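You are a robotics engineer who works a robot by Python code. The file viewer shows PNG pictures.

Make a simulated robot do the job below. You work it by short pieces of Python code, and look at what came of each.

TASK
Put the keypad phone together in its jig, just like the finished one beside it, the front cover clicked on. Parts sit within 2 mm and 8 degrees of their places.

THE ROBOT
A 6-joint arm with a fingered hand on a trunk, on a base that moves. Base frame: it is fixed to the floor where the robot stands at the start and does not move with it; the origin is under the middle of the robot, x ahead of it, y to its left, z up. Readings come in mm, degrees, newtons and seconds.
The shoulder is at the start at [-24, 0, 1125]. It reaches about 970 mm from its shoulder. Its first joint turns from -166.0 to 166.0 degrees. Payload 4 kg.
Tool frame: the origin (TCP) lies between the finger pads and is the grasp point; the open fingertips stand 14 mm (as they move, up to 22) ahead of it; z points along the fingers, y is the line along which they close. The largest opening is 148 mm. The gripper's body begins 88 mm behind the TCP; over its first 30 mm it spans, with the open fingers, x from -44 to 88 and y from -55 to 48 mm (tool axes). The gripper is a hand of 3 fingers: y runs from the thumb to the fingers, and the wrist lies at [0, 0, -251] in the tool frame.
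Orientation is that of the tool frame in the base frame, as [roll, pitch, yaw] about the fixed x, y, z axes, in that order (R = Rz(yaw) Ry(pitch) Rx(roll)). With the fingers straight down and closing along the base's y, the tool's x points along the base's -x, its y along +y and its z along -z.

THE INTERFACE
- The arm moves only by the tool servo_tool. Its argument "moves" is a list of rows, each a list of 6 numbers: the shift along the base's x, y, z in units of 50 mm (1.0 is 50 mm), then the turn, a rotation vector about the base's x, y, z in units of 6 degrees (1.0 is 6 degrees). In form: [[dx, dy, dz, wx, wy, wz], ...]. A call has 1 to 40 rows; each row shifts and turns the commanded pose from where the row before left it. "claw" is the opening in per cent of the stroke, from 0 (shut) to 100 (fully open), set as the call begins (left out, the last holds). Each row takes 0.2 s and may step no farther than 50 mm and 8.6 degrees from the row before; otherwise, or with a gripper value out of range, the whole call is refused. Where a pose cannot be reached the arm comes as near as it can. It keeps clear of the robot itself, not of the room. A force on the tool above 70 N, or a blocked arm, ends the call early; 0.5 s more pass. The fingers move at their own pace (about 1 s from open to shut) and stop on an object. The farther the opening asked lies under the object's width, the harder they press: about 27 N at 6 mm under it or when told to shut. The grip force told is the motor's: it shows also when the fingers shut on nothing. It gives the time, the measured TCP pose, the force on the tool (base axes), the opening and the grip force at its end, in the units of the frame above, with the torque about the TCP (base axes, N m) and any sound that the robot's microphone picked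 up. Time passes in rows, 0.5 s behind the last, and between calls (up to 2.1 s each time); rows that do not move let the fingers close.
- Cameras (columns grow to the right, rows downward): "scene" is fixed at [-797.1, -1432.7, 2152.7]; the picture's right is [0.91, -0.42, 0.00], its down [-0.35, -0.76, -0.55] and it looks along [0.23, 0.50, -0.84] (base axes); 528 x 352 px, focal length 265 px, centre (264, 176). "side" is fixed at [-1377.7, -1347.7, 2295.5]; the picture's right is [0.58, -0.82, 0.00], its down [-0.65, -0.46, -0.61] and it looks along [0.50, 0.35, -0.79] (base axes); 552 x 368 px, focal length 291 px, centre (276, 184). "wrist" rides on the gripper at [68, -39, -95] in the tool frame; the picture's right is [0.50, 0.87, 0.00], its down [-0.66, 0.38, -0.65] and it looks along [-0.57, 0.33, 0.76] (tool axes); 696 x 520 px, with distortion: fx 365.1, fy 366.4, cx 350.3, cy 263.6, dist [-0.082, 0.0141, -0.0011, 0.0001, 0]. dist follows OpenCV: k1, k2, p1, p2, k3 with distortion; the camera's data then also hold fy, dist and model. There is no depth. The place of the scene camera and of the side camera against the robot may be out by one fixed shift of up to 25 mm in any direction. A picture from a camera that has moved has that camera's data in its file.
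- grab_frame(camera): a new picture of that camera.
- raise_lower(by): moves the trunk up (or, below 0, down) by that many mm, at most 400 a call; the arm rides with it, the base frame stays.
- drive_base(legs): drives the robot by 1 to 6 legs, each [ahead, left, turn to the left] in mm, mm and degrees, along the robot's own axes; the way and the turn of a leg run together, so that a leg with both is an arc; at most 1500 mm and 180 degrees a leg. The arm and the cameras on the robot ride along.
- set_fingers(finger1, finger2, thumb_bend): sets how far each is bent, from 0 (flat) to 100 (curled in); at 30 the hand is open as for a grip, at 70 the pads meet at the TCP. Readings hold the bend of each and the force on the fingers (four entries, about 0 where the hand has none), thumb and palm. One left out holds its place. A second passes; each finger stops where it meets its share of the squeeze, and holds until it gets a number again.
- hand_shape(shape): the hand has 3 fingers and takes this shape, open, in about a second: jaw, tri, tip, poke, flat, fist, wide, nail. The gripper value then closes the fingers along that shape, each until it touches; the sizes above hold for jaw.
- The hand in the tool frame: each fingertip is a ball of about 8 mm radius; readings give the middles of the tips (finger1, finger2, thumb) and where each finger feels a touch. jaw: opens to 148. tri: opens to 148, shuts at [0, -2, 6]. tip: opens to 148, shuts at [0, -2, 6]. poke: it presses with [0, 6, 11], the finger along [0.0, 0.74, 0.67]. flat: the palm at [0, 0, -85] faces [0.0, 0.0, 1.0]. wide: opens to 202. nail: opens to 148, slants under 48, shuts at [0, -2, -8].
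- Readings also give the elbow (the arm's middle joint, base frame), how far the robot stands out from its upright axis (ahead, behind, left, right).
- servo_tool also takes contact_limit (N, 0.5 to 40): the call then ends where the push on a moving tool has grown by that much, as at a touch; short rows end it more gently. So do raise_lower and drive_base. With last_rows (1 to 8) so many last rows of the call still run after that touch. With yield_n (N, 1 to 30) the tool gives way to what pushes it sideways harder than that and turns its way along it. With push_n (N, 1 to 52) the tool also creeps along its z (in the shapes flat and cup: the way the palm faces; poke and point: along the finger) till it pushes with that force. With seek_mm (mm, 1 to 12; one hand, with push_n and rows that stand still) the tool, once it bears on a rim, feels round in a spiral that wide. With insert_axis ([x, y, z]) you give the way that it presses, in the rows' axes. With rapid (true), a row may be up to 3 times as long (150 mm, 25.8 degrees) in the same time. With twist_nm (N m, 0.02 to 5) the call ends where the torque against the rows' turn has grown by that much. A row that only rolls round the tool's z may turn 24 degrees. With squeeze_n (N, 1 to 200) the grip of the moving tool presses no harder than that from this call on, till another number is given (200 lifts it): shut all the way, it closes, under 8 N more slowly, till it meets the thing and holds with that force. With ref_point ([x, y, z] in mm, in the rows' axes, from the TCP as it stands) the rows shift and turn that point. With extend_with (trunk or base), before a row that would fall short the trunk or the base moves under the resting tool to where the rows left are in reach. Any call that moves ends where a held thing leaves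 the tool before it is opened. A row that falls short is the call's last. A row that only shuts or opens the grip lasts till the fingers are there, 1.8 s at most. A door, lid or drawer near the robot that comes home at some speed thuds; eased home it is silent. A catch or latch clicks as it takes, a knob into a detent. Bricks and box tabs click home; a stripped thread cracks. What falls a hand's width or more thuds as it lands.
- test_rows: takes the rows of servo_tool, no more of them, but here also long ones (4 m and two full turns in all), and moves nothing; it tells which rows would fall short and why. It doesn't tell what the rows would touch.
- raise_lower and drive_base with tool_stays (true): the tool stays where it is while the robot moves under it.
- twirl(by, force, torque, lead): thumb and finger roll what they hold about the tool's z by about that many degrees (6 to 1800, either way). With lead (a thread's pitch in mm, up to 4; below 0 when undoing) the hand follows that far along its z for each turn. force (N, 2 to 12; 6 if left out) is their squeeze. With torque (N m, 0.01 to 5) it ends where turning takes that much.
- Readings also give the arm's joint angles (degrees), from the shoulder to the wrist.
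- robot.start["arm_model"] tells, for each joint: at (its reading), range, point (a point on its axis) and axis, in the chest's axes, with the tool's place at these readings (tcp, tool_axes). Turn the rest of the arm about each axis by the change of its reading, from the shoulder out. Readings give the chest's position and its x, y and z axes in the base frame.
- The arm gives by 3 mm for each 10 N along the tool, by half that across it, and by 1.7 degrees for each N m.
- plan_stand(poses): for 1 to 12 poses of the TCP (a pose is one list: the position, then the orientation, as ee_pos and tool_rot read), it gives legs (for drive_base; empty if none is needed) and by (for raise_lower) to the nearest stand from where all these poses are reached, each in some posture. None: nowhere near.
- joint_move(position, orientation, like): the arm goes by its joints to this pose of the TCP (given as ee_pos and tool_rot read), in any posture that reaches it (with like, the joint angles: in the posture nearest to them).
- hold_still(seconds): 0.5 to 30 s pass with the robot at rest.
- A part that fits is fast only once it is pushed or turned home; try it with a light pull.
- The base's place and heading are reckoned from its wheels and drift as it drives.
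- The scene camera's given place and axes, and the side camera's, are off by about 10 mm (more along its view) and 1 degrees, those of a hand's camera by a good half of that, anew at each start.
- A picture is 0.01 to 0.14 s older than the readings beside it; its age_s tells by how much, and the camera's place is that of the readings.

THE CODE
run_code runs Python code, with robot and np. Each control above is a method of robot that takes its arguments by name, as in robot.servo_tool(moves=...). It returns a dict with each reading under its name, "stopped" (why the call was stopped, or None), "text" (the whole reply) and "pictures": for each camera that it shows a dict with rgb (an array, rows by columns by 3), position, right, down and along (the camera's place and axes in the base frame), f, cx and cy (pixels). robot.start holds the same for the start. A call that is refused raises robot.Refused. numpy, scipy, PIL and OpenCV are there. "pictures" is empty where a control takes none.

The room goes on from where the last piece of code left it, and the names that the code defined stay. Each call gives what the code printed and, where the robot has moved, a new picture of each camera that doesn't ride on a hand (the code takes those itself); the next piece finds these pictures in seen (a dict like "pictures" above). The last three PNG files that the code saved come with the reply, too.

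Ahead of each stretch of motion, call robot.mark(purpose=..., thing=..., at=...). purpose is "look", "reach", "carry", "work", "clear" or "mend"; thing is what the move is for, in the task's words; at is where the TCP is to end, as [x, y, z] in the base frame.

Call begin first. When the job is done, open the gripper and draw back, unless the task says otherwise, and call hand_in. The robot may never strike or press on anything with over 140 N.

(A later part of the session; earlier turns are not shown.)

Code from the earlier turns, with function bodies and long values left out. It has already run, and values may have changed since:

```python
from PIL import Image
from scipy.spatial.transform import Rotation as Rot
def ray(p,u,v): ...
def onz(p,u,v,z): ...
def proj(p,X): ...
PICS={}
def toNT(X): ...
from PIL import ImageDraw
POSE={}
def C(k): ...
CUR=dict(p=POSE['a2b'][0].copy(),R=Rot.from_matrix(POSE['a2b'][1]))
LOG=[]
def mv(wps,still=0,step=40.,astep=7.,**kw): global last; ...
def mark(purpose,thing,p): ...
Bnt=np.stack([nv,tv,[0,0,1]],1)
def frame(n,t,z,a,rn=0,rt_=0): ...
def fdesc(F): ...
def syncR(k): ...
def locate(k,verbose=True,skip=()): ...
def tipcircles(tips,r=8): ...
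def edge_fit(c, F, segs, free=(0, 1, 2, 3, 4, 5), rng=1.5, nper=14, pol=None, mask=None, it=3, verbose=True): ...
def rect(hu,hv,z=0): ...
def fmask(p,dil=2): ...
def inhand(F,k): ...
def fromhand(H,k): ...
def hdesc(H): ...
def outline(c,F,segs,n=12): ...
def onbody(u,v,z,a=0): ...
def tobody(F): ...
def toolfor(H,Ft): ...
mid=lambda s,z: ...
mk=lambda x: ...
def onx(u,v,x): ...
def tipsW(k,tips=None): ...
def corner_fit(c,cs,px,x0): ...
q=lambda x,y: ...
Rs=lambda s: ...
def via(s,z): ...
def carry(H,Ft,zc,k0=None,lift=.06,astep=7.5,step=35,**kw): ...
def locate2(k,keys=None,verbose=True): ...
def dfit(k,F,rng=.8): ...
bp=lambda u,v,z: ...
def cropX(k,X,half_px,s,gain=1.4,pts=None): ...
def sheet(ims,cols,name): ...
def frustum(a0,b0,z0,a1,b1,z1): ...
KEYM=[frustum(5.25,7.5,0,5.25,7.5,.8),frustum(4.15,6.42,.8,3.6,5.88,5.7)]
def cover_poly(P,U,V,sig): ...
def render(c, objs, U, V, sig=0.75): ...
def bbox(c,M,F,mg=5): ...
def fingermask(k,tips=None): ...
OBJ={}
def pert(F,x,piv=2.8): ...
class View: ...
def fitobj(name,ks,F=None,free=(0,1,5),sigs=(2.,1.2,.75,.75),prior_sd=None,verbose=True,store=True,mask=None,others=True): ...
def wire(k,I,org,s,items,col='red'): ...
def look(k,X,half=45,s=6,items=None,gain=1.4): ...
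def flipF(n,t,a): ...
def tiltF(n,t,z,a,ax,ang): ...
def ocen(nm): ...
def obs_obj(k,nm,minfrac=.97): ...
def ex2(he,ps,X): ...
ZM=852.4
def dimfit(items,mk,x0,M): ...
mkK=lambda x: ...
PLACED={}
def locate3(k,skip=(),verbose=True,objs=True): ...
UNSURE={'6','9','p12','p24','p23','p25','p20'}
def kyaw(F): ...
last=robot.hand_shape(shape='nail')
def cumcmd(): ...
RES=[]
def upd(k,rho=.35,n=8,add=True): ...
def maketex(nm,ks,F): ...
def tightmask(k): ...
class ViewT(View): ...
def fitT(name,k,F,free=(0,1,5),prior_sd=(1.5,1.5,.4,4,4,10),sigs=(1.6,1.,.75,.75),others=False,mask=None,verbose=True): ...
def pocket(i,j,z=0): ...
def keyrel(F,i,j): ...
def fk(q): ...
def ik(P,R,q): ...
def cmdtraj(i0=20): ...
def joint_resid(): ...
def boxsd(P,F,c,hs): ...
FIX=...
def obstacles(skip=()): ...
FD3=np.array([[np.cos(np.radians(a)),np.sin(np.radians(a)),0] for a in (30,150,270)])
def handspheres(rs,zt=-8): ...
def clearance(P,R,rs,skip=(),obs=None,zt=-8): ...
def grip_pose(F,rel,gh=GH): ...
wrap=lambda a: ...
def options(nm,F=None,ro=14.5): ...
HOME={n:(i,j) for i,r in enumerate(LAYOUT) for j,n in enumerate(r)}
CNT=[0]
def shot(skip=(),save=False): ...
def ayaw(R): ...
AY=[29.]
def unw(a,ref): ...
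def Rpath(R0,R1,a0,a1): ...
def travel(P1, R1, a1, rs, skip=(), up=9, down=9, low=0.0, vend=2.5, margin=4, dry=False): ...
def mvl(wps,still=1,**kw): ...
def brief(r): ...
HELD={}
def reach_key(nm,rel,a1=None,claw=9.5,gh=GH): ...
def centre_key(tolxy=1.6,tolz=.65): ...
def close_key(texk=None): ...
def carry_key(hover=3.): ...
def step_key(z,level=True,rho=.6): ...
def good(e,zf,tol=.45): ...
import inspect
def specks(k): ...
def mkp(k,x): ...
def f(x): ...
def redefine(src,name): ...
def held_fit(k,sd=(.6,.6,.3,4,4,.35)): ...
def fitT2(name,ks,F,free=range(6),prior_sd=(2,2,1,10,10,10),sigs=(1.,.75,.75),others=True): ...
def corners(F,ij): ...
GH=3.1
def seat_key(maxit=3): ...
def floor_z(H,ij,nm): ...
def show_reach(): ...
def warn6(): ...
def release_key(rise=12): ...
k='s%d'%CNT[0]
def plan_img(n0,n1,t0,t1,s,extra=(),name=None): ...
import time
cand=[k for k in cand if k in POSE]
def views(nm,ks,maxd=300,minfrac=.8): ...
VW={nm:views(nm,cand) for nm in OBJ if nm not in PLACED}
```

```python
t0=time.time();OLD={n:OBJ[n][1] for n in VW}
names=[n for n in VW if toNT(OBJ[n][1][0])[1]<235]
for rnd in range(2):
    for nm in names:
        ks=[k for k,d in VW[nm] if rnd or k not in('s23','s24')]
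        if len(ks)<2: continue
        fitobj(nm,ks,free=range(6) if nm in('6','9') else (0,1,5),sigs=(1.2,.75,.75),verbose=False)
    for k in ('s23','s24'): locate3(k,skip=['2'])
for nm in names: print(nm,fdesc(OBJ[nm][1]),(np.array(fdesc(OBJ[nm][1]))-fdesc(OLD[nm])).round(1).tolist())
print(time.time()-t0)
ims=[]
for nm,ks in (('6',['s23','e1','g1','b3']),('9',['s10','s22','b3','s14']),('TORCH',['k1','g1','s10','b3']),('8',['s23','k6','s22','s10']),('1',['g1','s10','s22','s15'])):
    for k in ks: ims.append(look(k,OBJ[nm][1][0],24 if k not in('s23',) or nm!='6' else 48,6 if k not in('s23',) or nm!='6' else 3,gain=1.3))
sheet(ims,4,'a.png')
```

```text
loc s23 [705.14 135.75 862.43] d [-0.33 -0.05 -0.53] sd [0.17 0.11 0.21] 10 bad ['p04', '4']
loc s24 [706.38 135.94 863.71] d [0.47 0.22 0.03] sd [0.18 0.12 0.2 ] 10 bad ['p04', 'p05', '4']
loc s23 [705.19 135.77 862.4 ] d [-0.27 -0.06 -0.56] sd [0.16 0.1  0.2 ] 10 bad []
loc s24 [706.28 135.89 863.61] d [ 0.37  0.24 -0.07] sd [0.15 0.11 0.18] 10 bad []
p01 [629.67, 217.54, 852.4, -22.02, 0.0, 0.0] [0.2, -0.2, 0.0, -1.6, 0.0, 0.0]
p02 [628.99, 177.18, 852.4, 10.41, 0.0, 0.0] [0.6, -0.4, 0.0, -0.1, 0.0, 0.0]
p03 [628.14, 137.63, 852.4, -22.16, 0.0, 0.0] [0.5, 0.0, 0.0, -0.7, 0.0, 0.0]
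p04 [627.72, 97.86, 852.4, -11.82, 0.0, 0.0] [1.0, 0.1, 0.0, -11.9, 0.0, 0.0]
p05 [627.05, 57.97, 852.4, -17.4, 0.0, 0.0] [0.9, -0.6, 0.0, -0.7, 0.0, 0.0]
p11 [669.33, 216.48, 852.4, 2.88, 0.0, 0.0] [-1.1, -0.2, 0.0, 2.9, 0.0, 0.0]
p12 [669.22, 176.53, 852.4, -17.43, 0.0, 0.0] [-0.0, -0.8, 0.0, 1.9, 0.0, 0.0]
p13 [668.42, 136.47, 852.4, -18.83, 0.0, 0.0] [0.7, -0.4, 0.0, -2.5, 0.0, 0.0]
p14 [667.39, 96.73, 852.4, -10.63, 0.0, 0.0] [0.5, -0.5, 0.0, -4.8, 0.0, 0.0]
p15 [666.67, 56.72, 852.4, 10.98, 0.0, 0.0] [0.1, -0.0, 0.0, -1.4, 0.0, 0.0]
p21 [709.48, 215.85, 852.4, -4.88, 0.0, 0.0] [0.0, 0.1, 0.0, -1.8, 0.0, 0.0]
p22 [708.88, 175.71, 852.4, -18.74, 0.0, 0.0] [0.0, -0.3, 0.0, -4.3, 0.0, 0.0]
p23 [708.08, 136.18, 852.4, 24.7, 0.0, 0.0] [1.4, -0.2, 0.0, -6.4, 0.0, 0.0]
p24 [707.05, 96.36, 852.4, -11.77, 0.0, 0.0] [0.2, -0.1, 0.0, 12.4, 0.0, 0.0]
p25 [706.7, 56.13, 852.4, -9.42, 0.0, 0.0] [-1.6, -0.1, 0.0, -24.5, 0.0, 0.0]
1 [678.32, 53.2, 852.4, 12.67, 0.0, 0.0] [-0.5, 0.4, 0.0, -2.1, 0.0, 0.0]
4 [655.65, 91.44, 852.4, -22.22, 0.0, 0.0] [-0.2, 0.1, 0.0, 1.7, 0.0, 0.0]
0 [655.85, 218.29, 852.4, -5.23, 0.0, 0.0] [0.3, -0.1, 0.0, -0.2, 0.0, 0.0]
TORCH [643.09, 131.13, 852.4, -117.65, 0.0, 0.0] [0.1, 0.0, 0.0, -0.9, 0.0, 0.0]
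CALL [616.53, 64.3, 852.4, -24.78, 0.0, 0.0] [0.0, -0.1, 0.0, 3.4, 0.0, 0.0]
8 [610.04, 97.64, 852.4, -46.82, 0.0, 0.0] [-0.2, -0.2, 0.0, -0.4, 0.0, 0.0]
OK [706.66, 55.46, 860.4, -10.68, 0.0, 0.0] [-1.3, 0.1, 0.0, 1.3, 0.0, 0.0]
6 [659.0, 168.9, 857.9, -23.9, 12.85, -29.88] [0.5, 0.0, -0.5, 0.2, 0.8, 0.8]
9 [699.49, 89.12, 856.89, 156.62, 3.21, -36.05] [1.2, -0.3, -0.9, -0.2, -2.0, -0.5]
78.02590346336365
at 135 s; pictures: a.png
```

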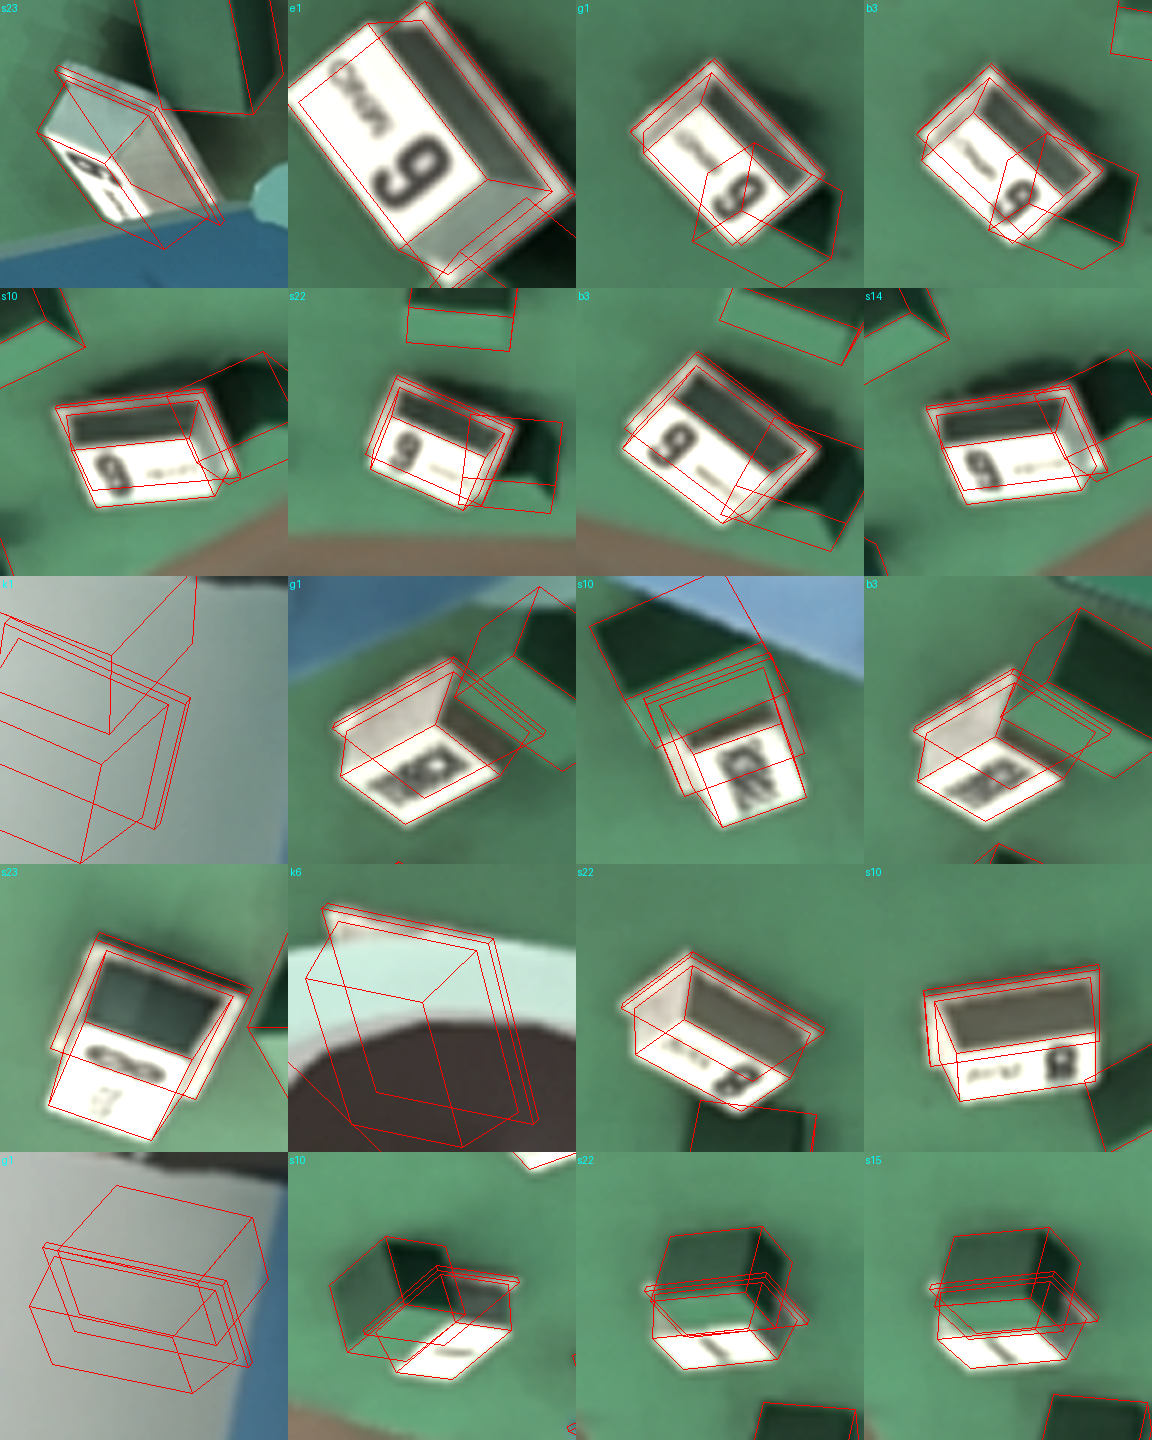

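```python
print(FD3)
def single(rel):
    for i,a in enumerate((150,30,270)):
        d=(a+rel)%360
        if d%90==0: return i,np.array([np.cos(np.radians(d)),np.sin(np.radians(d)),0])
def near_obs(nm,P,rad=75): return [o for o in obstacles([nm]) if np.linalg.norm((o[1][0]-P)[:2])<rad or o[0] in FIX]
def slide_plan(nm,rel,r0,s0,phi,D,dy=0,gap=2.,F=None,gh=None):
    F=OBJ[nm][1] if F is None else F;gh=GH if gh is None else gh
    i,d=single(rel);l=np.array([-d[1],d[0],0]);P0,R=grip_pose(F,rel,gh)
    d=F[1]@d;l=F[1]@l;u=-d*np.cos(np.radians(phi))+l*np.sin(np.radians(phi))
    S=P0-d*(r0-11.3-gap)+l*s0; M=P0-d*3.2+u*D+l*np.clip(s0,-1.2,1.2)
    return S,M,R
def slide_clear(nm,S,M,R,r0,ob):
    c=[clearance(S+(M-S)*s,R,r0+(14.5-r0)*s,obs=ob) for s in (0,.33,.66,1)]+[clearance(M,R,r,obs=ob) for r in (13,11.3)]
    return min(c)
def search(nm,rels=range(-150,181,30),need=1.8):
    F=OBJ[nm][1];ob=[o for o in near_obs(nm,F[0],60) if o[0] not in FIX or o[0]=='fin'];me=[o for o in obstacles() if o[0]==nm];res={}
    for rel in rels:
        if rel%120 in res: continue
        best=[]
        for r0 in (14.5,16,18,20,23):
            for s0 in (-2.5,-1.2,0,1.2,2.5):
                S,M,R=slide_plan(nm,rel,r0,s0,0,0);c0=clearance(S,R,r0,obs=ob)[0]
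                if c0<.3: continue
                ck=clearance(S,R,r0,obs=me)[0]
                if ck<.3: continue
                for D in (0,2,4,7,10):
                    for phi in ((0,) if D==0 else (-20,0,20)):
                        S,M,R=slide_plan(nm,rel,r0,s0,phi,D);c=slide_clear(nm,S,M,R,r0,ob)
                        best.append((round(min(c[0],need+.7)-.08*D-.03*r0-.2*abs(s0)-.005*abs(phi),2),c,ck,r0,s0,phi,D))
        best.sort(key=lambda b:-b[0]);res[rel%120]=best[:2]
    return res
t0=time.time()
for nm in ['TORCH','8','1','4','0','CALL']:
    print(nm,round(kyaw(OBJ[nm][1])))
    for r,b in search(nm).items(): print('  rel',r,b)
print(time.time()-t0)
```

```text
[[ 0.9  0.5  0. ]
 [-0.9  0.5  0. ]
 [-0.  -1.   0. ]]
TORCH -118
  rel 90 []
  rel 0 []
  rel 30 [(-0.76, (0.6, '6'), 1.0, 18, -2.5, 0, 4), (-0.86, (0.6, '6'), 1.0, 18, -2.5, -20, 4)]
  rel 60 [(-2.28, (-1.6, 'p03'), 0.9, 14.5, -1.2, 0, 0), (-2.32, (-1.6, 'p03'), 0.9, 16, -1.2, 0, 0)]
8 -47
  rel 90 []
  rel 0 [(-5.83, (-4.9, 'p04'), 0.9, 23, 1.2, 0, 0), (-5.99, (-4.9, 'p04'), 0.9, 23, 1.2, 0, 2)]
  rel 30 []
  rel 60 [(-0.2, (1.0, 'p04'), 0.5, 14.5, 2.5, 20, 2), (-0.24, (1.0, 'p04'), 0.9, 16, 2.5, 20, 2)]
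1 13
  rel 90 []
  rel 0 []
  rel 30 []
  rel 60 [(-0.19, (1.9, 'p15'), 0.9, 23, -2.5, -20, 10), (-0.35, (1.5, 'OK'), 0.9, 23, -2.5, -20, 7)]
4 -22
  rel 90 []
  rel 0 [(-4.69, (-3.1, 'p14'), 0.9, 23, 0, -20, 10), (-4.69, (-3.2, 'p14'), 0.9, 23, 0, 0, 10)]
  rel 30 []
  rel 60 []
0 -5
  rel 90 []
  rel 0 [(0.94, (2.2, 'p00'), 0.9, 20, 0, -20, 7), (0.9, (2.4, 'p00'), 0.9, 20, -1.2, -20, 7)]
  rel 30 []
  rel 60 [(0.91, (3.3, 'p12'), 0.9, 23, 0, 20, 10), (0.81, (2.4, 'p11'), 0.9, 23, 1.2, 20, 7)]
CALL -25
  rel 90 []
  rel 0 [(-0.76, (0.1, '8'), 0.9, 18, 0, 0, 4), (-0.96, (0.0, '8'), 0.9, 18, 0, -20, 4)]
  rel 30 [(-3.44, (-2.0, 'p05'), 1.0, 18, 0, 20, 10), (-3.48, (-2.2, 'p05'), 1.0, 16, 1.2, 0, 7)]
  rel 60 []
5.1512627601623535
at 135 s; pictures: none, as the robot has not moved
```

```python
from scipy.optimize import differential_evolution
_HS0=handspheres(0.);_HD=np.repeat(FD3,11,0)
def pack(ob): return np.array([o[1][0]+o[1][1]@o[2] for o in ob]),np.array([o[1][1] for o in ob]),np.array([o[3] for o in ob]),[o[0] for o in ob]
def sph(P,Rm,r): return P+(_HS0[:,:3]+_HD*r)@Rm.T
def fclear(Ws,pk):
    W=np.vstack(Ws);rad=np.tile(_HS0[:,3],len(Ws));q=np.abs(np.einsum('oij,osi->osj',pk[1],W[None]-pk[0][:,None]))-pk[2][:,None]
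    d=np.linalg.norm(np.maximum(q,0),axis=2)+np.minimum(q.max(2),0)-rad
    m=(W[:,2]-rad-ZM).min();o=d.min(1).argmin()
    return (d.min(),pk[3][o]) if d.min()<m+.3 else (m+.3,'mat')
def plan2(F,rel,x):
    r0,s0,phi,D,dy,tx,ty=x
    i,d=single(rel);l=np.array([-d[1],d[0],0]);P0,R=grip_pose(F,rel,GH);d=F[1]@d;l=F[1]@l
    T=Rot.from_rotvec(F[1]@[tx,ty,0],degrees=True);R=T*Rot.from_rotvec(F[1][:,2]*dy,degrees=True)*R
    u=-d*np.cos(np.radians(phi))+l*np.sin(np.radians(phi));Rm=R.as_matrix()
    hi=max((Rm@(f*6))@F[1][:,2] for f in FD3);P0=P0-F[1][:,2]*max(0,hi-.5)
    S=P0-d*(r0-11.3-2.)+l*s0;M=P0-d*min(3.2,1.2+D)+u*max(D-2,0)+l*np.clip(s0,-1.2,1.2)
    return S,M,R
def eval2(F,rel,x,pk,me):
    S,M,R=plan2(F,rel,x);Rm=R.as_matrix();r0=x[0]
    Ws=[sph(S+(M-S)*s,Rm,r0+(14.5-r0)*s) for s in (0,.33,.66,1)]+[sph(M,Rm,r) for r in (13,11.3)]
    c=fclear(Ws,pk);ck=fclear([Ws[0],sph(S+[0,0,3],Rm,r0)],me)
    i,d=single(rel);nz=(S+Rm@(FD3[i]*(r0-5))-F[0])@F[1][:,2]
    return c,ck[0],nz
def search2(nm,skip=(),tmax=8,rels=(0,30,60,90),F=None):
    F=OBJ[nm][1] if F is None else F
    pk=pack([o for o in near_obs(nm,F[0],62) if (o[0] not in FIX or o[0]=='fin') and o[0] not in skip]);me=pack([o for o in obstacles() if o[0]==nm]);out={}
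    for rel in rels:
        def cost(x):
            c,ck,nz=eval2(F,rel,x,pk,me);t=np.hypot(x[5],x[6])
            return -min(c[0],2.2)+2*max(0,.7-ck)+2*max(0,nz-4.)+.05*x[3]+.02*x[0]+.15*abs(x[1])+.005*abs(x[2])+.04*abs(x[4])+.06*t+max(0,t-tmax)
        s=differential_evolution(cost,[(14.5,24),(-2.5,2.5),(-22,22),(0,16),(-8,8),(-tmax,tmax),(-tmax,tmax)],maxiter=45,popsize=10,seed=1,tol=1e-3,polish=False)
        c,ck,nz=eval2(F,rel,s.x,pk,me);out[rel]=s.x;print('  ',nm,'rel',rel,'clear',round(c[0],1),c[1],'key',round(ck,1),'x',s.x.round(1).tolist())
    return out
t0=time.time();SOL={}
for nm,sk in [('TORCH',[]),('8',[]),('1',['OK']),('4',['TORCH']),('0',[]),('CALL',['8'])]: SOL[nm]=search2(nm,sk)
print(time.time()-t0)
```

```text
TORCH rel 0 clear -3.5 p03 key 1.1 x [14.5, -0.0, -0.4, 0.1, 0.0, -6.5, -0.5]
   TORCH rel 30 clear 2.2 p03 key 1.2 x [17.6, 0.1, -0.9, 5.9, 3.5, 2.7, 2.9]
   TORCH rel 60 clear 0.9 p03 key 0.7 x [14.6, -0.4, 0.4, 0.0, 3.6, -8.0, -0.1]
   TORCH rel 90 clear -0.6 p03 key 0.7 x [15.4, -1.2, 0.3, 3.0, 0.0, 7.3, 2.6]
   8 rel 0 clear -3.5 p04 key 0.7 x [14.5, -0.5, 0.1, 0.0, -0.0, 2.2, -6.6]
   8 rel 30 clear -1.2 CALL key 0.8 x [21.2, 0.0, -4.6, 15.8, -0.2, -5.0, -1.9]
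   8 rel 60 clear 1.7 fin key 0.9 x [14.7, 1.2, 0.5, 0.1, 3.9, 2.2, -6.1]
   8 rel 90 clear 1.3 p03 key 1.0 x [24.0, 0.7, -0.8, 8.4, -7.9, -1.6, -0.6]
   1 rel 0 clear 0.2 p15 key 0.7 x [21.0, -0.7, 13.4, 13.1, -0.1, 0.4, -7.8]
   1 rel 30 clear -0.3 p25 key 0.7 x [20.2, 2.5, 21.6, 7.5, 7.9, 6.0, 4.3]
   1 rel 60 clear 2.2 p15 key 0.8 x [16.0, -1.2, -15.6, 3.8, -6.2, 0.0, 0.1]
   1 rel 90 clear 0.9 p25 key 1.3 x [21.7, -1.2, -22.0, 16.0, -4.5, 2.9, -3.4]
   4 rel 0 clear 1.6 p03 key 0.8 x [23.4, -1.0, -17.1, 16.0, 6.9, -0.1, 1.4]
   4 rel 30 clear -0.2 p15 key 0.7 x [20.8, -0.0, 19.9, 13.9, 6.6, -7.5, 0.2]
   4 rel 60 clear 2.0 p14 key 0.8 x [18.8, 2.1, 10.8, 5.4, 7.9, 0.3, -4.9]
   4 rel 90 clear 0.6 p04 key 0.8 x [14.7, -1.2, -22.0, 4.4, -7.6, 5.8, -2.2]
   0 rel 0 clear 2.2 p11 key 0.9 x [19.1, 0.0, -0.0, 7.5, -0.0, 0.0, -0.0]
   0 rel 30 clear -1.5 p11 key 1.0 x [14.6, -0.0, 4.1, 11.9, 0.0, 0.0, 0.1]
   0 rel 60 clear 2.2 p11 key 0.9 x [19.8, 0.0, 4.8, 9.3, 0.0, 0.0, 0.0]
   0 rel 90 clear -3.5 p11 key 1.2 x [14.5, 0.0, 0.1, 0.1, 0.0, 0.5, -6.6]
   CALL rel 0 clear 2.2 p05 key 0.9 x [18.4, 0.0, -13.7, 6.9, -0.0, 0.0, 0.0]
   CALL rel 30 clear -1.5 p05 key 1.0 x [15.2, 0.0, 9.6, 10.7, -0.0, 0.1, 0.1]
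   CALL rel 60 clear 0.4 p04 key 0.8 x [18.6, 0.0, 10.6, 8.8, -0.2, 0.3, 7.9]
   CALL rel 90 clear -3.5 p05 key 1.2 x [14.5, 0.0, -0.0, 1.6, -0.0, -0.0, -6.6]
95.2410364151001
at 135 s; pictures: none, as the robot has not moved
```

```python
src=inspect.getsource(handspheres).replace('(-4,0,4)','(-4.5,0,4.5)');redefine(src,'handspheres');_HS0=handspheres(0.)
def plan2(F,rel,x,gap=2.4):
    r0,s0,phi,T_,dy,tx,ty=x
    i,d=single(rel);l=np.array([-d[1],d[0],0]);P0,R=grip_pose(F,rel,GH);d=F[1]@d;l=F[1]@l
    T=Rot.from_rotvec(F[1]@[tx,ty,0],degrees=True);R=T*Rot.from_rotvec(F[1][:,2]*dy,degrees=True)*R
    u=-d*np.cos(np.radians(phi))+l*np.sin(np.radians(phi));Rm=R.as_matrix()
    hi=max((Rm@(f*6))@F[1][:,2] for f in FD3);P0=P0-F[1][:,2]*max(0,hi-.5)
    S=P0-d*(r0-11.3-gap)+l*s0;M=S+u*T_
    return S,M,R
def eval2(F,rel,x,pk,me):
    S,M,R=plan2(F,rel,x);Rm=R.as_matrix();r0=x[0]
    Ws=[sph(S+(M-S)*s,Rm,r0) for s in (0,.33,.66)]+[sph(M,Rm,r) for r in np.linspace(r0,11.3,4)]
    c=fclear(Ws,pk);ck=fclear([Ws[0],sph(S+[0,0,3],Rm,r0)],me)
    i,d=single(rel);nz=(S+Rm@(FD3[i]*(r0-5))-F[0])@F[1][:,2]
    return c,ck[0],nz
def packs(nm,skip=(),F=None):
    F=OBJ[nm][1] if F is None else F
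    return pack([o for o in near_obs(nm,F[0],62) if (o[0] not in FIX or o[0]=='fin') and o[0] not in skip]),pack([o for o in obstacles() if o[0]==nm])
def search2(nm,skip=(),tmax=7,rels=(0,30,60,90),F=None,seed=1,want=2.4):
    F=OBJ[nm][1] if F is None else F;pk,me=packs(nm,skip,F);out={}
    for rel in rels:
        def cost(x):
            c,ck,nz=eval2(F,rel,x,pk,me);t=np.hypot(x[5],x[6])
            return -min(c[0],want)+2*max(0,1.1-ck)+2*max(0,nz-3.8)+.05*x[3]+.05*x[0]+.2*abs(x[1])+.006*abs(x[2])+.05*abs(x[4])+.07*t+max(0,t-tmax)
        s=differential_evolution(cost,[(14.9,24),(-1.5,1.5),(-22,22),(0,14),(-8,8),(-tmax,tmax),(-tmax,tmax)],maxiter=60,popsize=10,seed=seed,tol=1e-3,polish=False)
        c,ck,nz=eval2(F,rel,s.x,pk,me);out[rel]=s.x;print('  ',nm,'rel',rel,'clear',round(c[0],1),c[1],'key',round(ck,1),'x',s.x.round(1).tolist())
    return out
def show_plan(nm,rel,x,name='b.png'):
    F=OBJ[nm][1];S,M,R=plan2(F,rel,x);ex=[]
    for P,r,col in ((S,x[0],'cyan'),(M,11.3,'orange')):
        W=sph(P,R.as_matrix(),r)
        for w,rad in zip(W,_HS0[:,3]):
            h=w[2]-(ZM+8)
            if h<rad: ex.append((w,np.sqrt(rad**2-max(h,0)**2),col))
    n,t,_=toNT(F[0]);plan_img(n-45,n+45,t-50,t+50,7,ex,name)
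SOL['TORCH']=search2('TORCH',rels=(30,));show_plan('TORCH',30,SOL['TORCH'][30])
```

```text
TORCH rel 30 clear 2.2 mat key 1.3 x [17.4, 0.0, 0.3, 3.0, 6.5, 3.2, 2.4]
at 135 s; pictures: b.png
```

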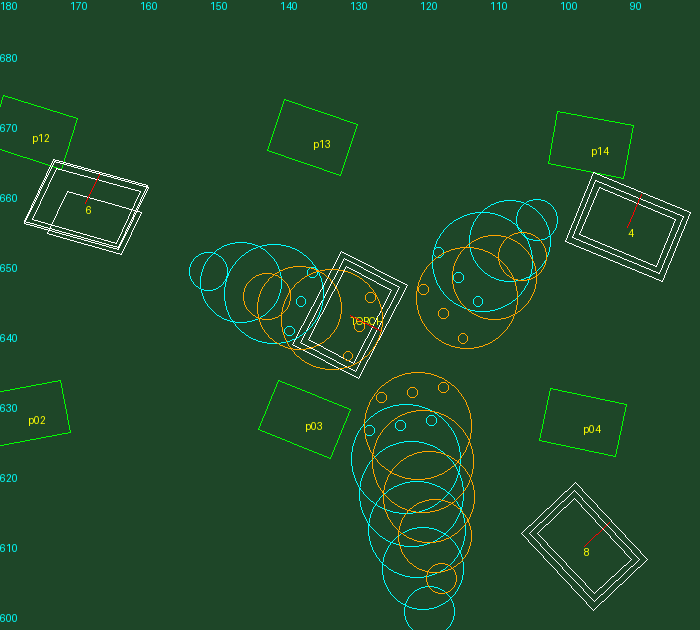

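```python
def claw_for(r): return float(9.5+(r-14.9)/.85)
def reach_slide(nm,rel,x,a1=None,hov=8.):
    F=OBJ[nm][1];S,M,R=plan2(F,rel,x);a1=unw(ayaw(R),AY[0] if a1 is None else a1)
    mark('reach',nm+' key',M)
    mvl(travel(S+[0,0,hov],R,a1,x[0]+.5,up=0 if CUR['p'][2]>893 else 8,down=4,vend=3),claw=claw_for(x[0]),squeeze_n=200)
    k=shot([nm]);upd(k);HELD.update(nm=nm,rel=rel,k=k,gh=GH,x=x)
    F=fitobj(nm,[k],mask=tightmask(k))
    sheet([look(k,F[0],110,3,items=[],gain=1.5),look(k,F[0],110,3,gain=1.5)],2,'c1.png')
    pk,me=packs(nm);print('plan now',eval2(F,rel,x,pk,me),'hand off',toNT(plan2(F,rel,x)[0]+[0,0,hov]-POSE[k][0]),'r',np.linalg.norm(np.array(last['fingertips'])[:,:2],axis=1).round(1))
    return k
k=reach_slide('TORCH',30,SOL['TORCH'][30])
```

```text
t 138.2  ee [640.8 123.7 864.6] F [-1.2, 1.4, 0.4] gap 17.8 ff [0.0, 0.1, 0.0] tips [[15.1, 7.5, -7.5], [-14.9, 8.4, -8.3], [0.5, -18.1, -8.0]] touch None j6 -9.7 
loc s29 [641.67 124.84 863.92] d [ 0.35  0.45 -1.03] sd [0.13 0.12 0.21] 6 bad []
resid [ 0.93 -0.81  0.49]
TORCH [642.51, 130.6, 852.4, -116.37, 0.0, 0.0] rms 6.1 sd [0.01 0.01 0.17] 1
plan now ((np.float64(2.1304159075218667), 'p14'), np.float64(1.3294972818355593), np.float64(3.5500846351993647)) hand off [-1.8  0.5 -0.4] r [16.9 17.1 18.1]
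at 138 s; pictures: scene, side, c1.png
```

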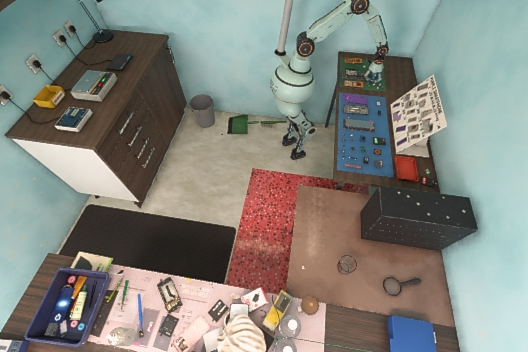

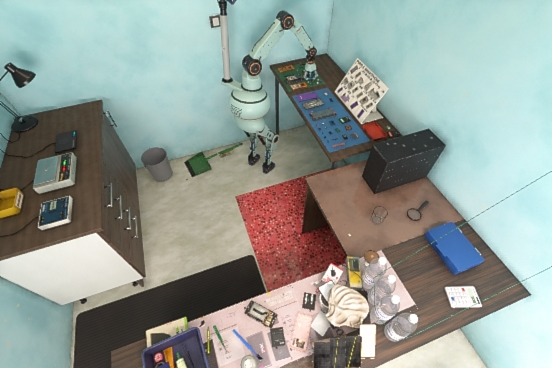

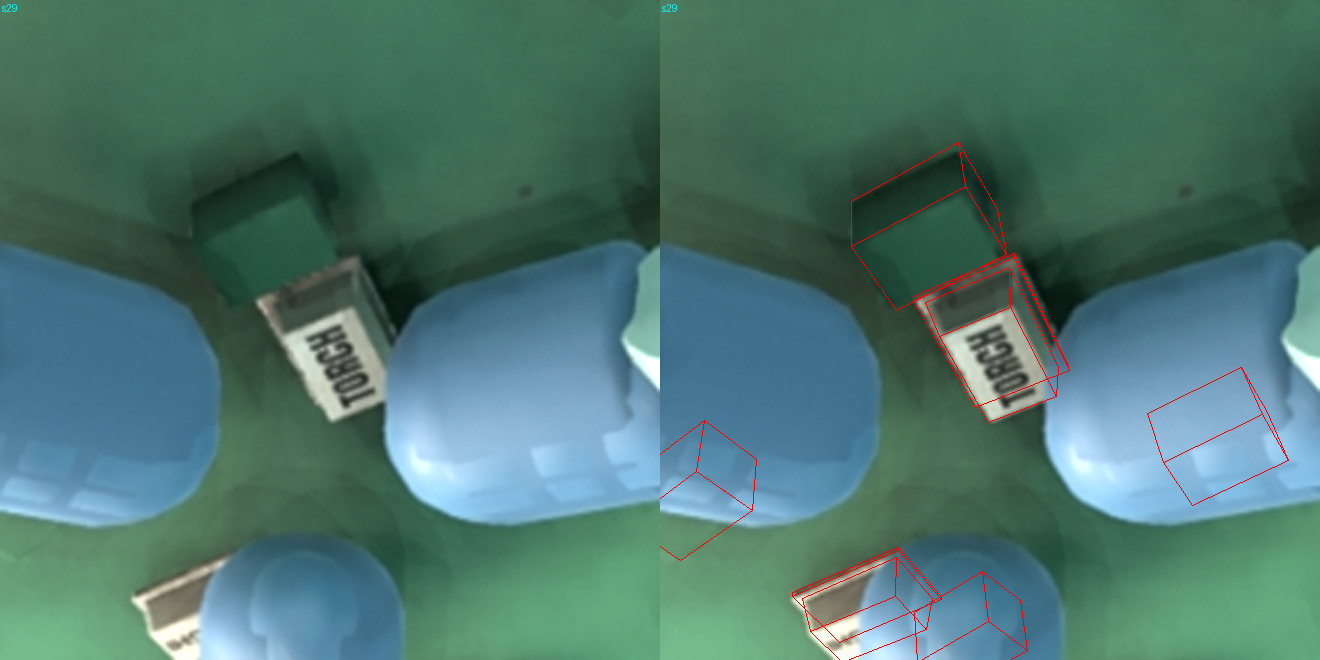

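```python
def down_slide():
    nm,rel,x=HELD['nm'],HELD['rel'],HELD['x'];F=OBJ[nm][1];S,M,R=plan2(F,rel,x)
    maketex(nm,[HELD['k']],F)
    wp=[(S+[0,0,4.5],R,5),(S,R,2.5)]
    if x[3]>.7: wp+=[(M,R,3)]
    mv(wp,still=0,contact_limit=2.5)
    if last['stopped']: RES[:]=[]
    elif x[0]>15.5: mv([],still=2,claw=9.5,squeeze_n=2)
    k=shot([nm]);upd(k);HELD['k']=k
    i,d=single(rel);d=F[1]@d;G=(F[0]+(M-S)-d*(x[0]-14.9-2.4) if x[3]+x[0]-14.9>2.4 and not last['stopped'] else F[0],F[1])
    G=fitobj(nm,[k],F=G,mask=tightmask(k),sigs=(3.,2.,1.2,.75,.75))
    print('tips in key frame',((tipsW(k)-G[0])@G[1]).round(1).tolist(),'height',round(POSE[k][0][2]-G[0][2],2),'rel',round(wrap(ayaw(Rot.from_matrix(POSE[k][1]))-kyaw(G)),1))
    pk,me=packs(nm);print('closing clearance',fclear([sph(*POSE[k],r) for r in (14.5,13,11.3)],pk),'centre off (key frame)',((grip_pose(G,rel,GH)[0]-POSE[k][0])@G[1]).round(1))
    sheet([look(k,G[0],70,4,items=[],gain=1.6),look(k,G[0],70,4,gain=1.6)],2,'c1.png')
down_slide()
```

```text
t 139.3  ee [637.6 122.9 855.6] F [-0.1, 0.2, -0.2] gap 17.8 ff [0.0, 0.0, 0.0] tips [[15.1, 7.5, -7.5], [-14.9, 8.4, -8.3], [0.5, -18.1, -8.0]] touch None j6 -11.7 
t 140.3  ee [637.6 122.8 855.7] F [-0.12, 0.01, 0.09] gap 15.0 ff [0.4, 0.1, 0.1] tips [[12.2, 7.2, -9.0], [-12.3, 7.1, -8.9], [0.6, -14.6, -8.1]] touch [[10.5, -0.5, -1.7], None, None] j6 -11.6 
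loc s30 [639.33 123.7  855.52] d [ 1.24  0.08 -0.41] sd [0.15 0.13 0.18] 6 bad ['p15']
resid [1.03 0.54 0.22]
TORCH [641.34, 128.47, 852.4, -109.01, 0.0, 0.0] rms 5.9 sd [0.02 0.01 0.18] 1
tips in key frame [[-8.7, -0.5, 12.6], [12.8, 11.2, 12.5], [12.0, -13.9, 10.1]] height 3.12 rel 29.0
closing clearance (np.float64(1.9244334842008737), 'p03') centre off (key frame) [-3.   0.3 -0. ]
at 140 s; pictures: scene, side, c1.png
```

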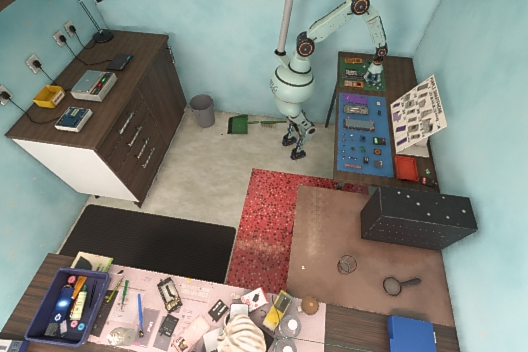

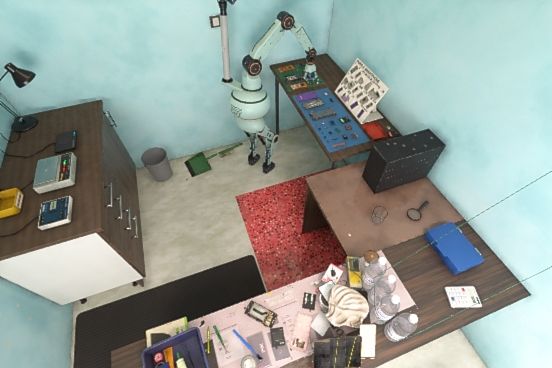

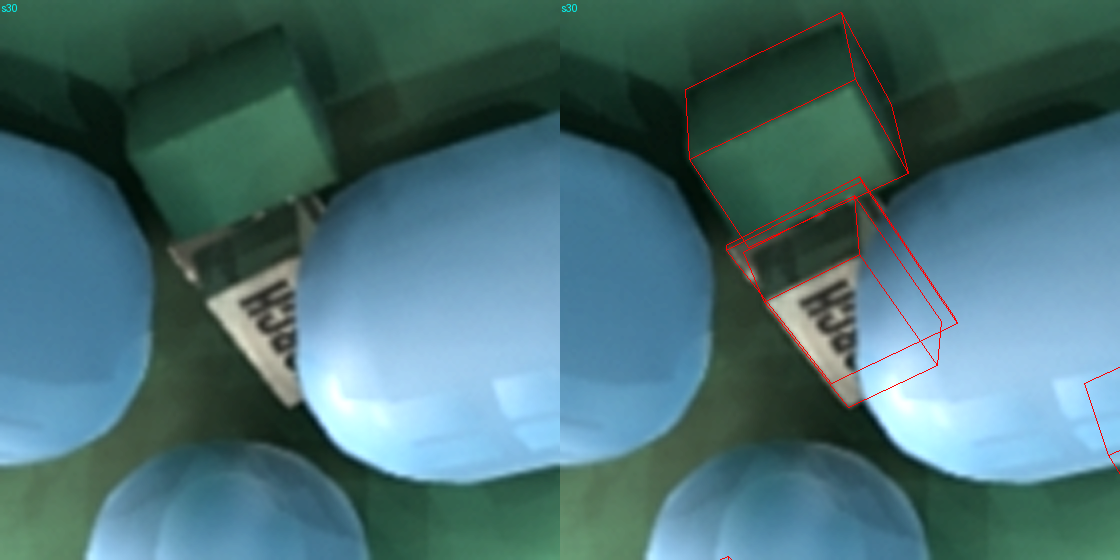

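```python
def close_key(tex=True):
    nm,k=HELD['nm'],HELD['k'];F=OBJ[nm][1]
    if tex: maketex(nm,[k],F)
    mv([],still=3,claw=2,squeeze_n=2)
    k2=shot([nm]);upd(k2)
    off=grip_pose(F,HELD['rel'],GH)[0]-POSE[k2][0];off-=F[1][:,2]*(off@F[1][:,2])
    c=[]
    for f_ in (1.,.6):
        G=fitT(nm,k2,(F[0]-f_*off,F[1]),sigs=(2.2,1.6,1,.75,.75),others=True,verbose=False);v=ViewT(k2,nm,G,mg=4);v.res(G,upd=True);c.append((float((v.res(G,upd=True)**2).mean()),G))
    print([(round(q[0],1),fdesc(q[1])[:4]) for q in c]);F2=min(c,key=lambda q:q[0])[1]
    HELD['H']=inhand(F2,k2);HELD['k2']=HELD['kl']=k2;print('in hand',hdesc(HELD['H']),'r',np.linalg.norm(np.array(last['fingertips'])[:,:2],axis=1).round(1));warn6()
    sheet([look(k,F[0],45,5,items=[(KEYM,F)],gain=1.6),look(k2,F2[0],45,5,items=[],gain=2.),look(k2,F2[0],45,5,items=[(KEYM,F2)],gain=2.)],3,'c1.png')
close_key(False)
```

```text
t 141.5  ee [637.6 122.8 855.8] F [-0.1, 0.0, 0.4] gap 7.3 ff [1.5, 1.5, 0.7] tips [[10.9, 5.2, -7.5], [-10.0, 5.1, -7.8], [0.3, -11.0, -9.4]] touch [[5.1, 4.3, -1.8], [-3.7, 5.2, -1.4], [2.7, -5.6, -0.7]] j6 -11.6 
loc s31 [639.03 123.57 855.85] d [ 0.92  0.14 -0.18] sd [0.18 0.16 0.25] 6 bad ['p05', 'p22']
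resid [0.71 0.2  0.43]
[(21.9, [640.4, 125.54, 852.4, -109.9]), (24.8, [640.91, 127.31, 852.4, -97.9])]
in hand [1.7, 1.43, 3.57, -29.74, -4.15, -0.04] r [12.1 11.2 11. ]
free fit in hand [2.03, 1.67, 3.63, -28.56, -1.59, 4.7]
at 142 s; pictures: scene, side, c1.png
```

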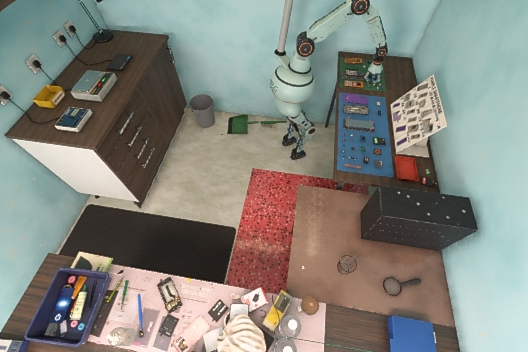

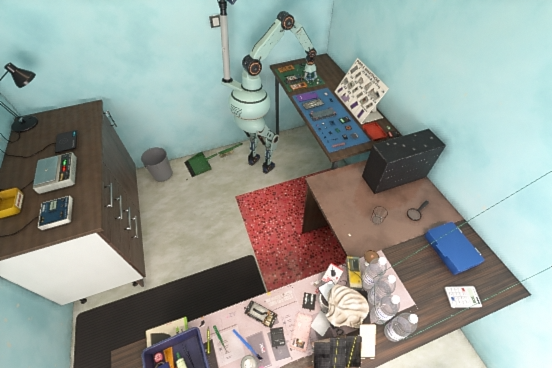

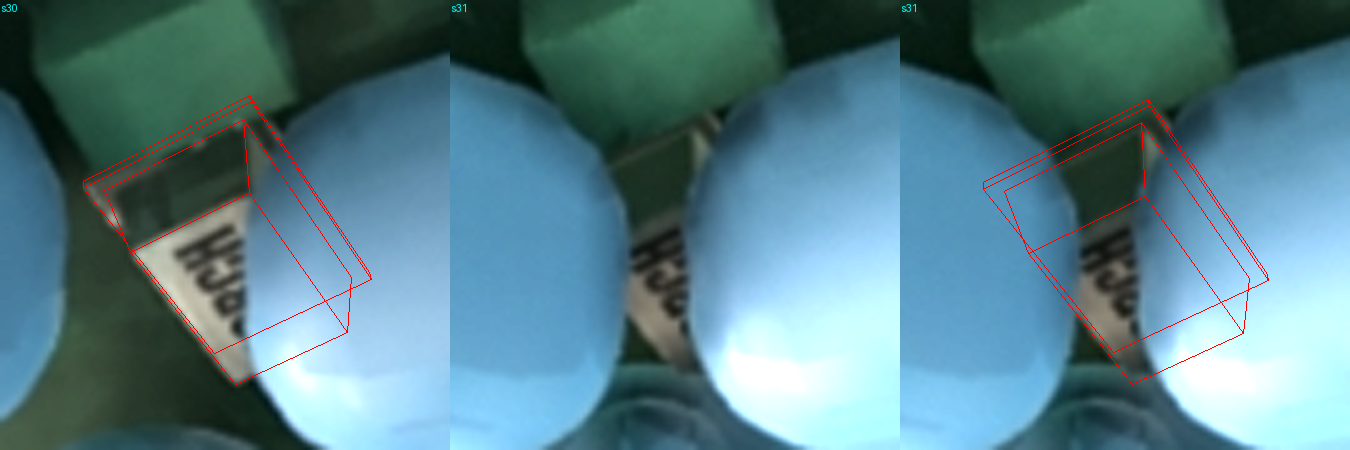

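```python
k=carry_key(3);warn6()
```

```text
t 143.4 STOP stopped in row 8: the held thing left the tool; the commanded pose is now the measured one ee [609.6 132.  880.5] F [-0.8, 0.7, 0.5] gap 4.1 ff [0.0, 0.1, 0.1] tips [[8.1, 3.5, -10.3], [-7.1, 5.0, -8.4], [-0.7, -9.6, -8.6]] touch None j6 -39.6 
loc s32 [610.68 133.57 879.48] d [ 0.35  0.38 -0.44] sd [0.16 0.13 0.18] 8 bad []
resid [ 81.62 -26.17  -7.08]
key vs pocket [96.21, -26.56, -4.66, -82.86, -0.12, -0.01] in hand [1.82, 1.38, 3.56, -29.56, -4.15, -0.04]
floor 3.1
free fit in hand [1.91, 1.58, 3.59, -23.48, -5.54, -4.4]
at 143 s; pictures: scene, side, c1.png
```

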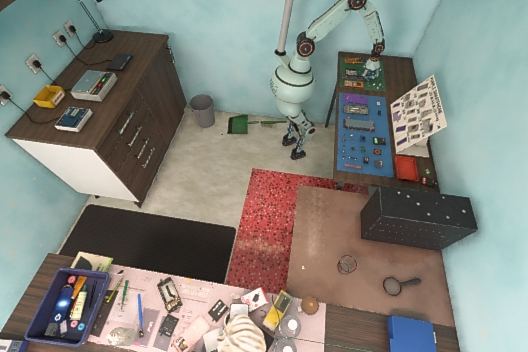

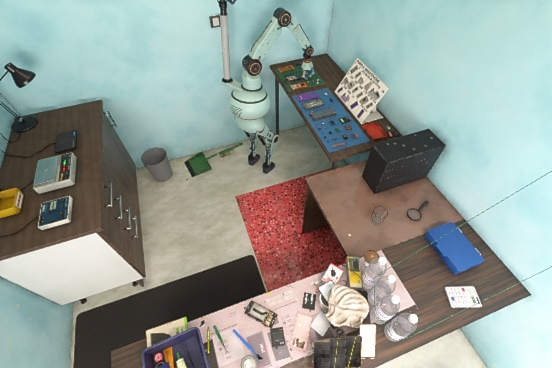

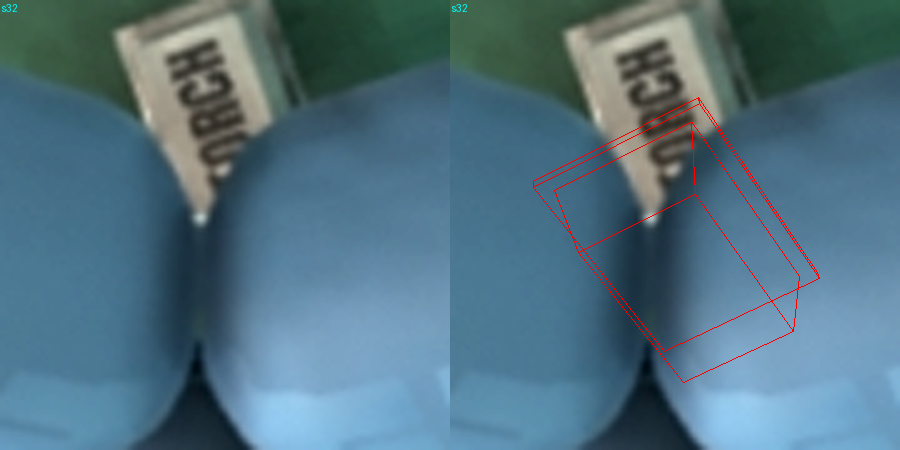

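```python
rows=np.array(LOG[-1][4]);P=POSE['s31'][0]+np.cumsum(rows[:,:3]*50,0)
print([toNT(p).round(1).tolist() for p in P[:12]])
RES[:]=RES[-1:];syncR('s32')
k='s32';Image.fromarray(np.clip(PICS[k]['rgb']*1.4,0,255).astype(np.uint8)).resize((1392,1040),Image.BICUBIC).save('a.png')
for z in (ZM+5.7,ZM+13.7): print(z,toNT(onz(C(k),345,209,z)))
```

```text
[[639.0, 123.6, 859.9], [639.0, 123.6, 864.9], [634.6, 125.0, 868.6], [626.6, 127.7, 872.4], [618.6, 130.3, 876.2], [610.6, 133.0, 880.0], [602.6, 135.7, 883.8], [594.5, 138.3, 887.6], [586.5, 141.0, 891.3], [578.5, 143.6, 891.7], [570.5, 146.3, 892.1], [562.5, 148.9, 892.5]]
858.1 [609.5 132.2 858.1]
866.1 [604.3 134.  866.1]
at 143 s; pictures: a.png
```

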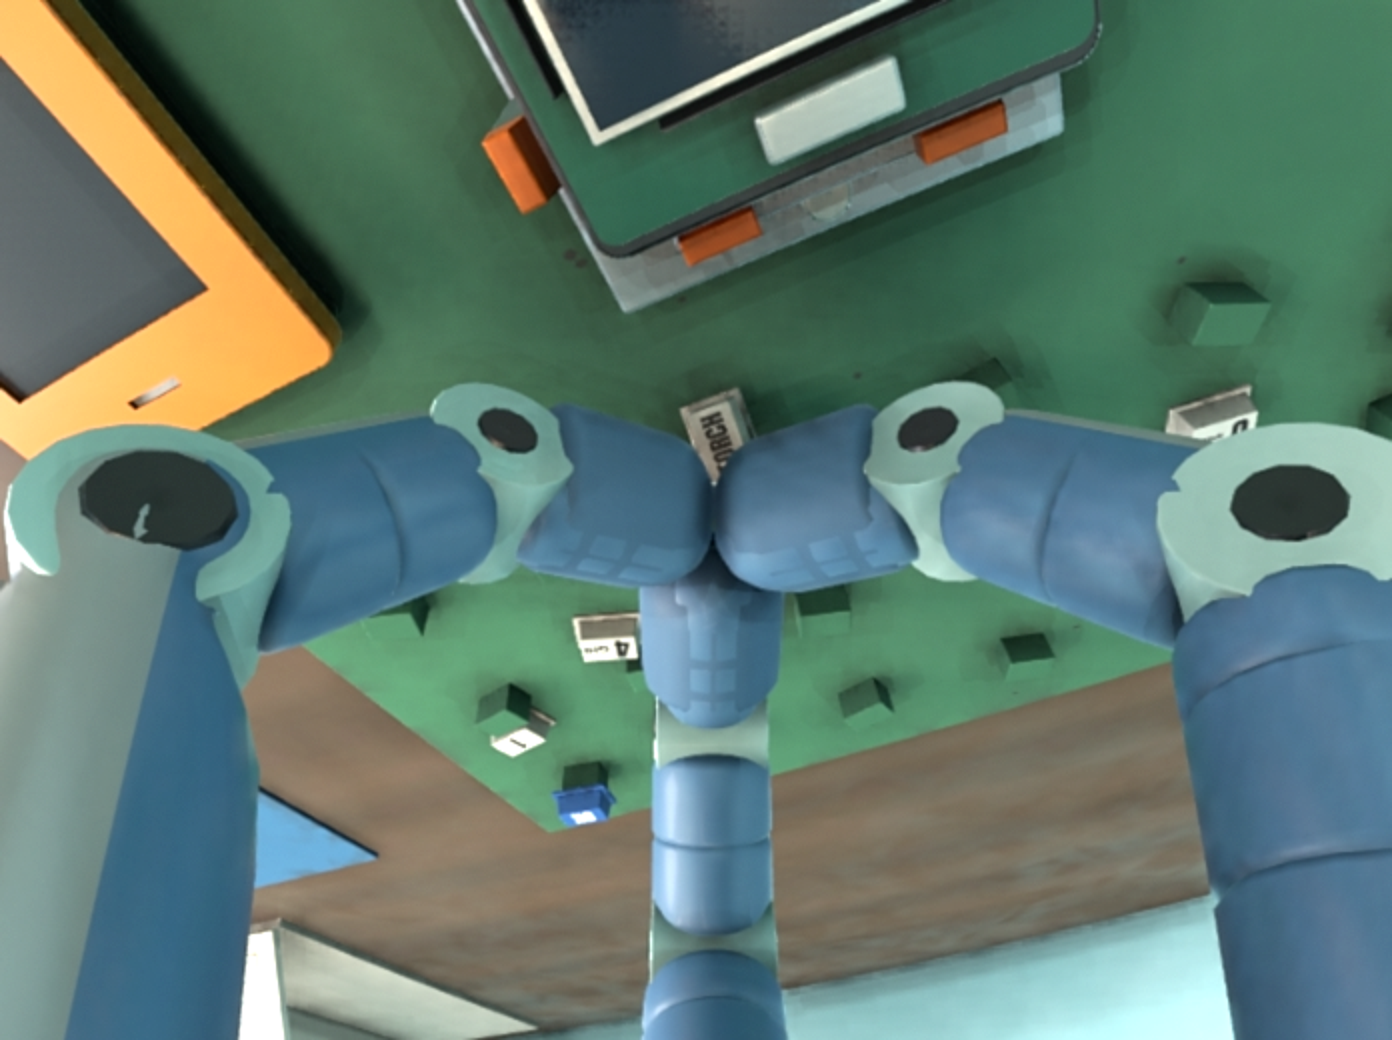

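```python
AY[0]=unw(ayaw(CUR['R']),-60);print(AY)
OBJ['TORCH']=(KEYM,frame(610.5,131.5,ZM,AY[0]-36))
F=fitT('TORCH','s32',OBJ['TORCH'][1],prior_sd=(3,3,1,4,4,20),sigs=(3,2.2,1.6,1,.75,.75));OBJ['TORCH']=(KEYM,F)
F6=fitT('TORCH','s32',F,free=range(6),prior_sd=(3,3,1,10,10,20),sigs=(1,.75,.75))
print(options('TORCH'))
sheet([look('s32',F[0],45,5,items=[],gain=1.6),look('s32',F[0],45,5,gain=1.6)],2,'c1.png')
```

```text
[np.float64(-54.27595616381146)]
fitT TORCH s32 [612.13, 131.59, 852.4, -105.04, 0.0, 0.0] rms 5.5 sd [0.02 0.02 0.28]
fitT TORCH s32 [612.69, 131.36, 852.58, -101.66, -3.46, -5.24] rms 5.5 sd [0.12 0.03 0.17 0.48 0.47 0.41]
[(-150, 105, (-4.4, 'p03')), (-120, 135, (-12.2, 'jig')), (-90, 165, (-0.3, 'jig')), (-60, -165, (-2.4, 'p03')), (-30, -135, (-4.4, 'p03')), (0, -105, (-12.2, 'jig')), (30, -75, (-0.3, 'jig')), (60, -45, (-2.4, 'p03')), (90, -15, (-4.4, 'p03')), (120, 15, (-12.2, 'jig')), (150, 45, (-0.3, 'jig')), (180, 75, (-2.4, 'p03'))]
at 143 s; pictures: c1.png
```

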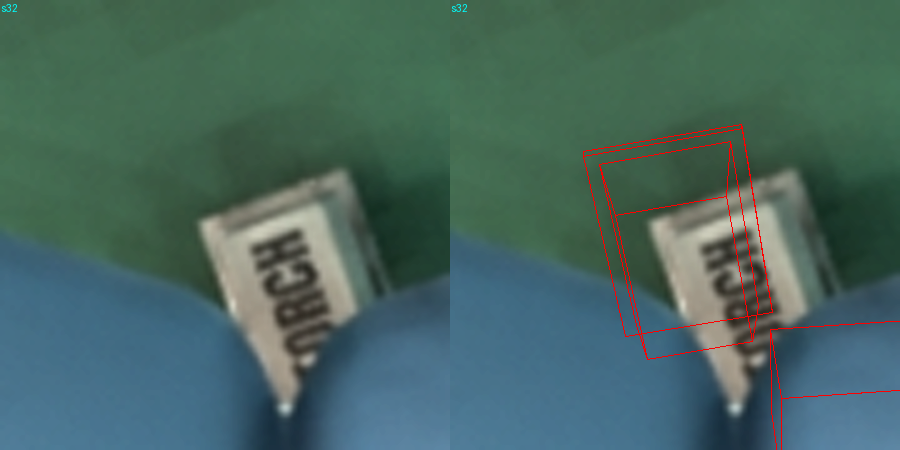

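```python
mark('mend','TORCH key',CUR['p'])
mv([],still=2,claw=claw_for(18),squeeze_n=200);k=shot(['TORCH']);upd(k)
best=[]
for tl in (15,30):
    F0=frame(617,131.5,ZM+7.5*np.sin(np.radians(tl)),-85);F0=(F0[0],F0[1]@Rot.from_euler('x',tl,degrees=True).as_matrix())
    # put the top centre on the seen ray
    o,d=ray(C(k),361,214);top_=F0[0]+F0[1][:,2]*5.7;X=o+d*(top_[2]-o[2])/d[2];F0=(F0[0]+X-top_,F0[1])
    F=fitT('TORCH',k,F0,free=range(6),prior_sd=(3,3,2,15,15,20),sigs=(3,2.2,1.6,1,.75,.75));best.append(F)
OBJ['TORCH']=(KEYM,F)
print([(toNT(F[0]+F[1]@[a,b,0])).round(1).tolist() for a in(-5.3,5.3) for b in(-7.5,7.5)])
sheet([look(k,F[0],60,5,items=[],gain=1.6),look(k,F[0],60,5,gain=1.6)],2,'c1.png')
```

```text
t 144.4  ee [609.1 132.  880.8] F [0.06, 0.01, 0.02] gap 19.4 ff [0.0, 0.0, 0.0] tips [[15.4, 10.1, -8.5], [-15.8, 9.3, -7.3], [0.3, -17.4, -7.9]] touch None j6 -39.6 
loc s33 [610.16 133.65 879.87] d [ 0.38  0.41 -0.33] sd [0.15 0.13 0.17] 10 bad []
resid [-0.26  0.04  0.19]
fitT TORCH s33 [612.74, 135.87, 861.77, -88.94, -20.78, -38.39] rms 5.6 sd [0.07 0.02 0.1  0.23 0.4  0.19]
fitT TORCH s33 [616.8, 135.04, 856.93, -91.42, 0.05, -35.68] rms 5.0 sd [0.06 0.02 0.08 0.19 0.26 0.15]
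[[610.8, 140.5, 852.6], [623.0, 140.2, 861.4], [610.6, 129.9, 852.5], [622.8, 129.6, 861.2]]
at 144 s; pictures: scene, side, c1.png
```

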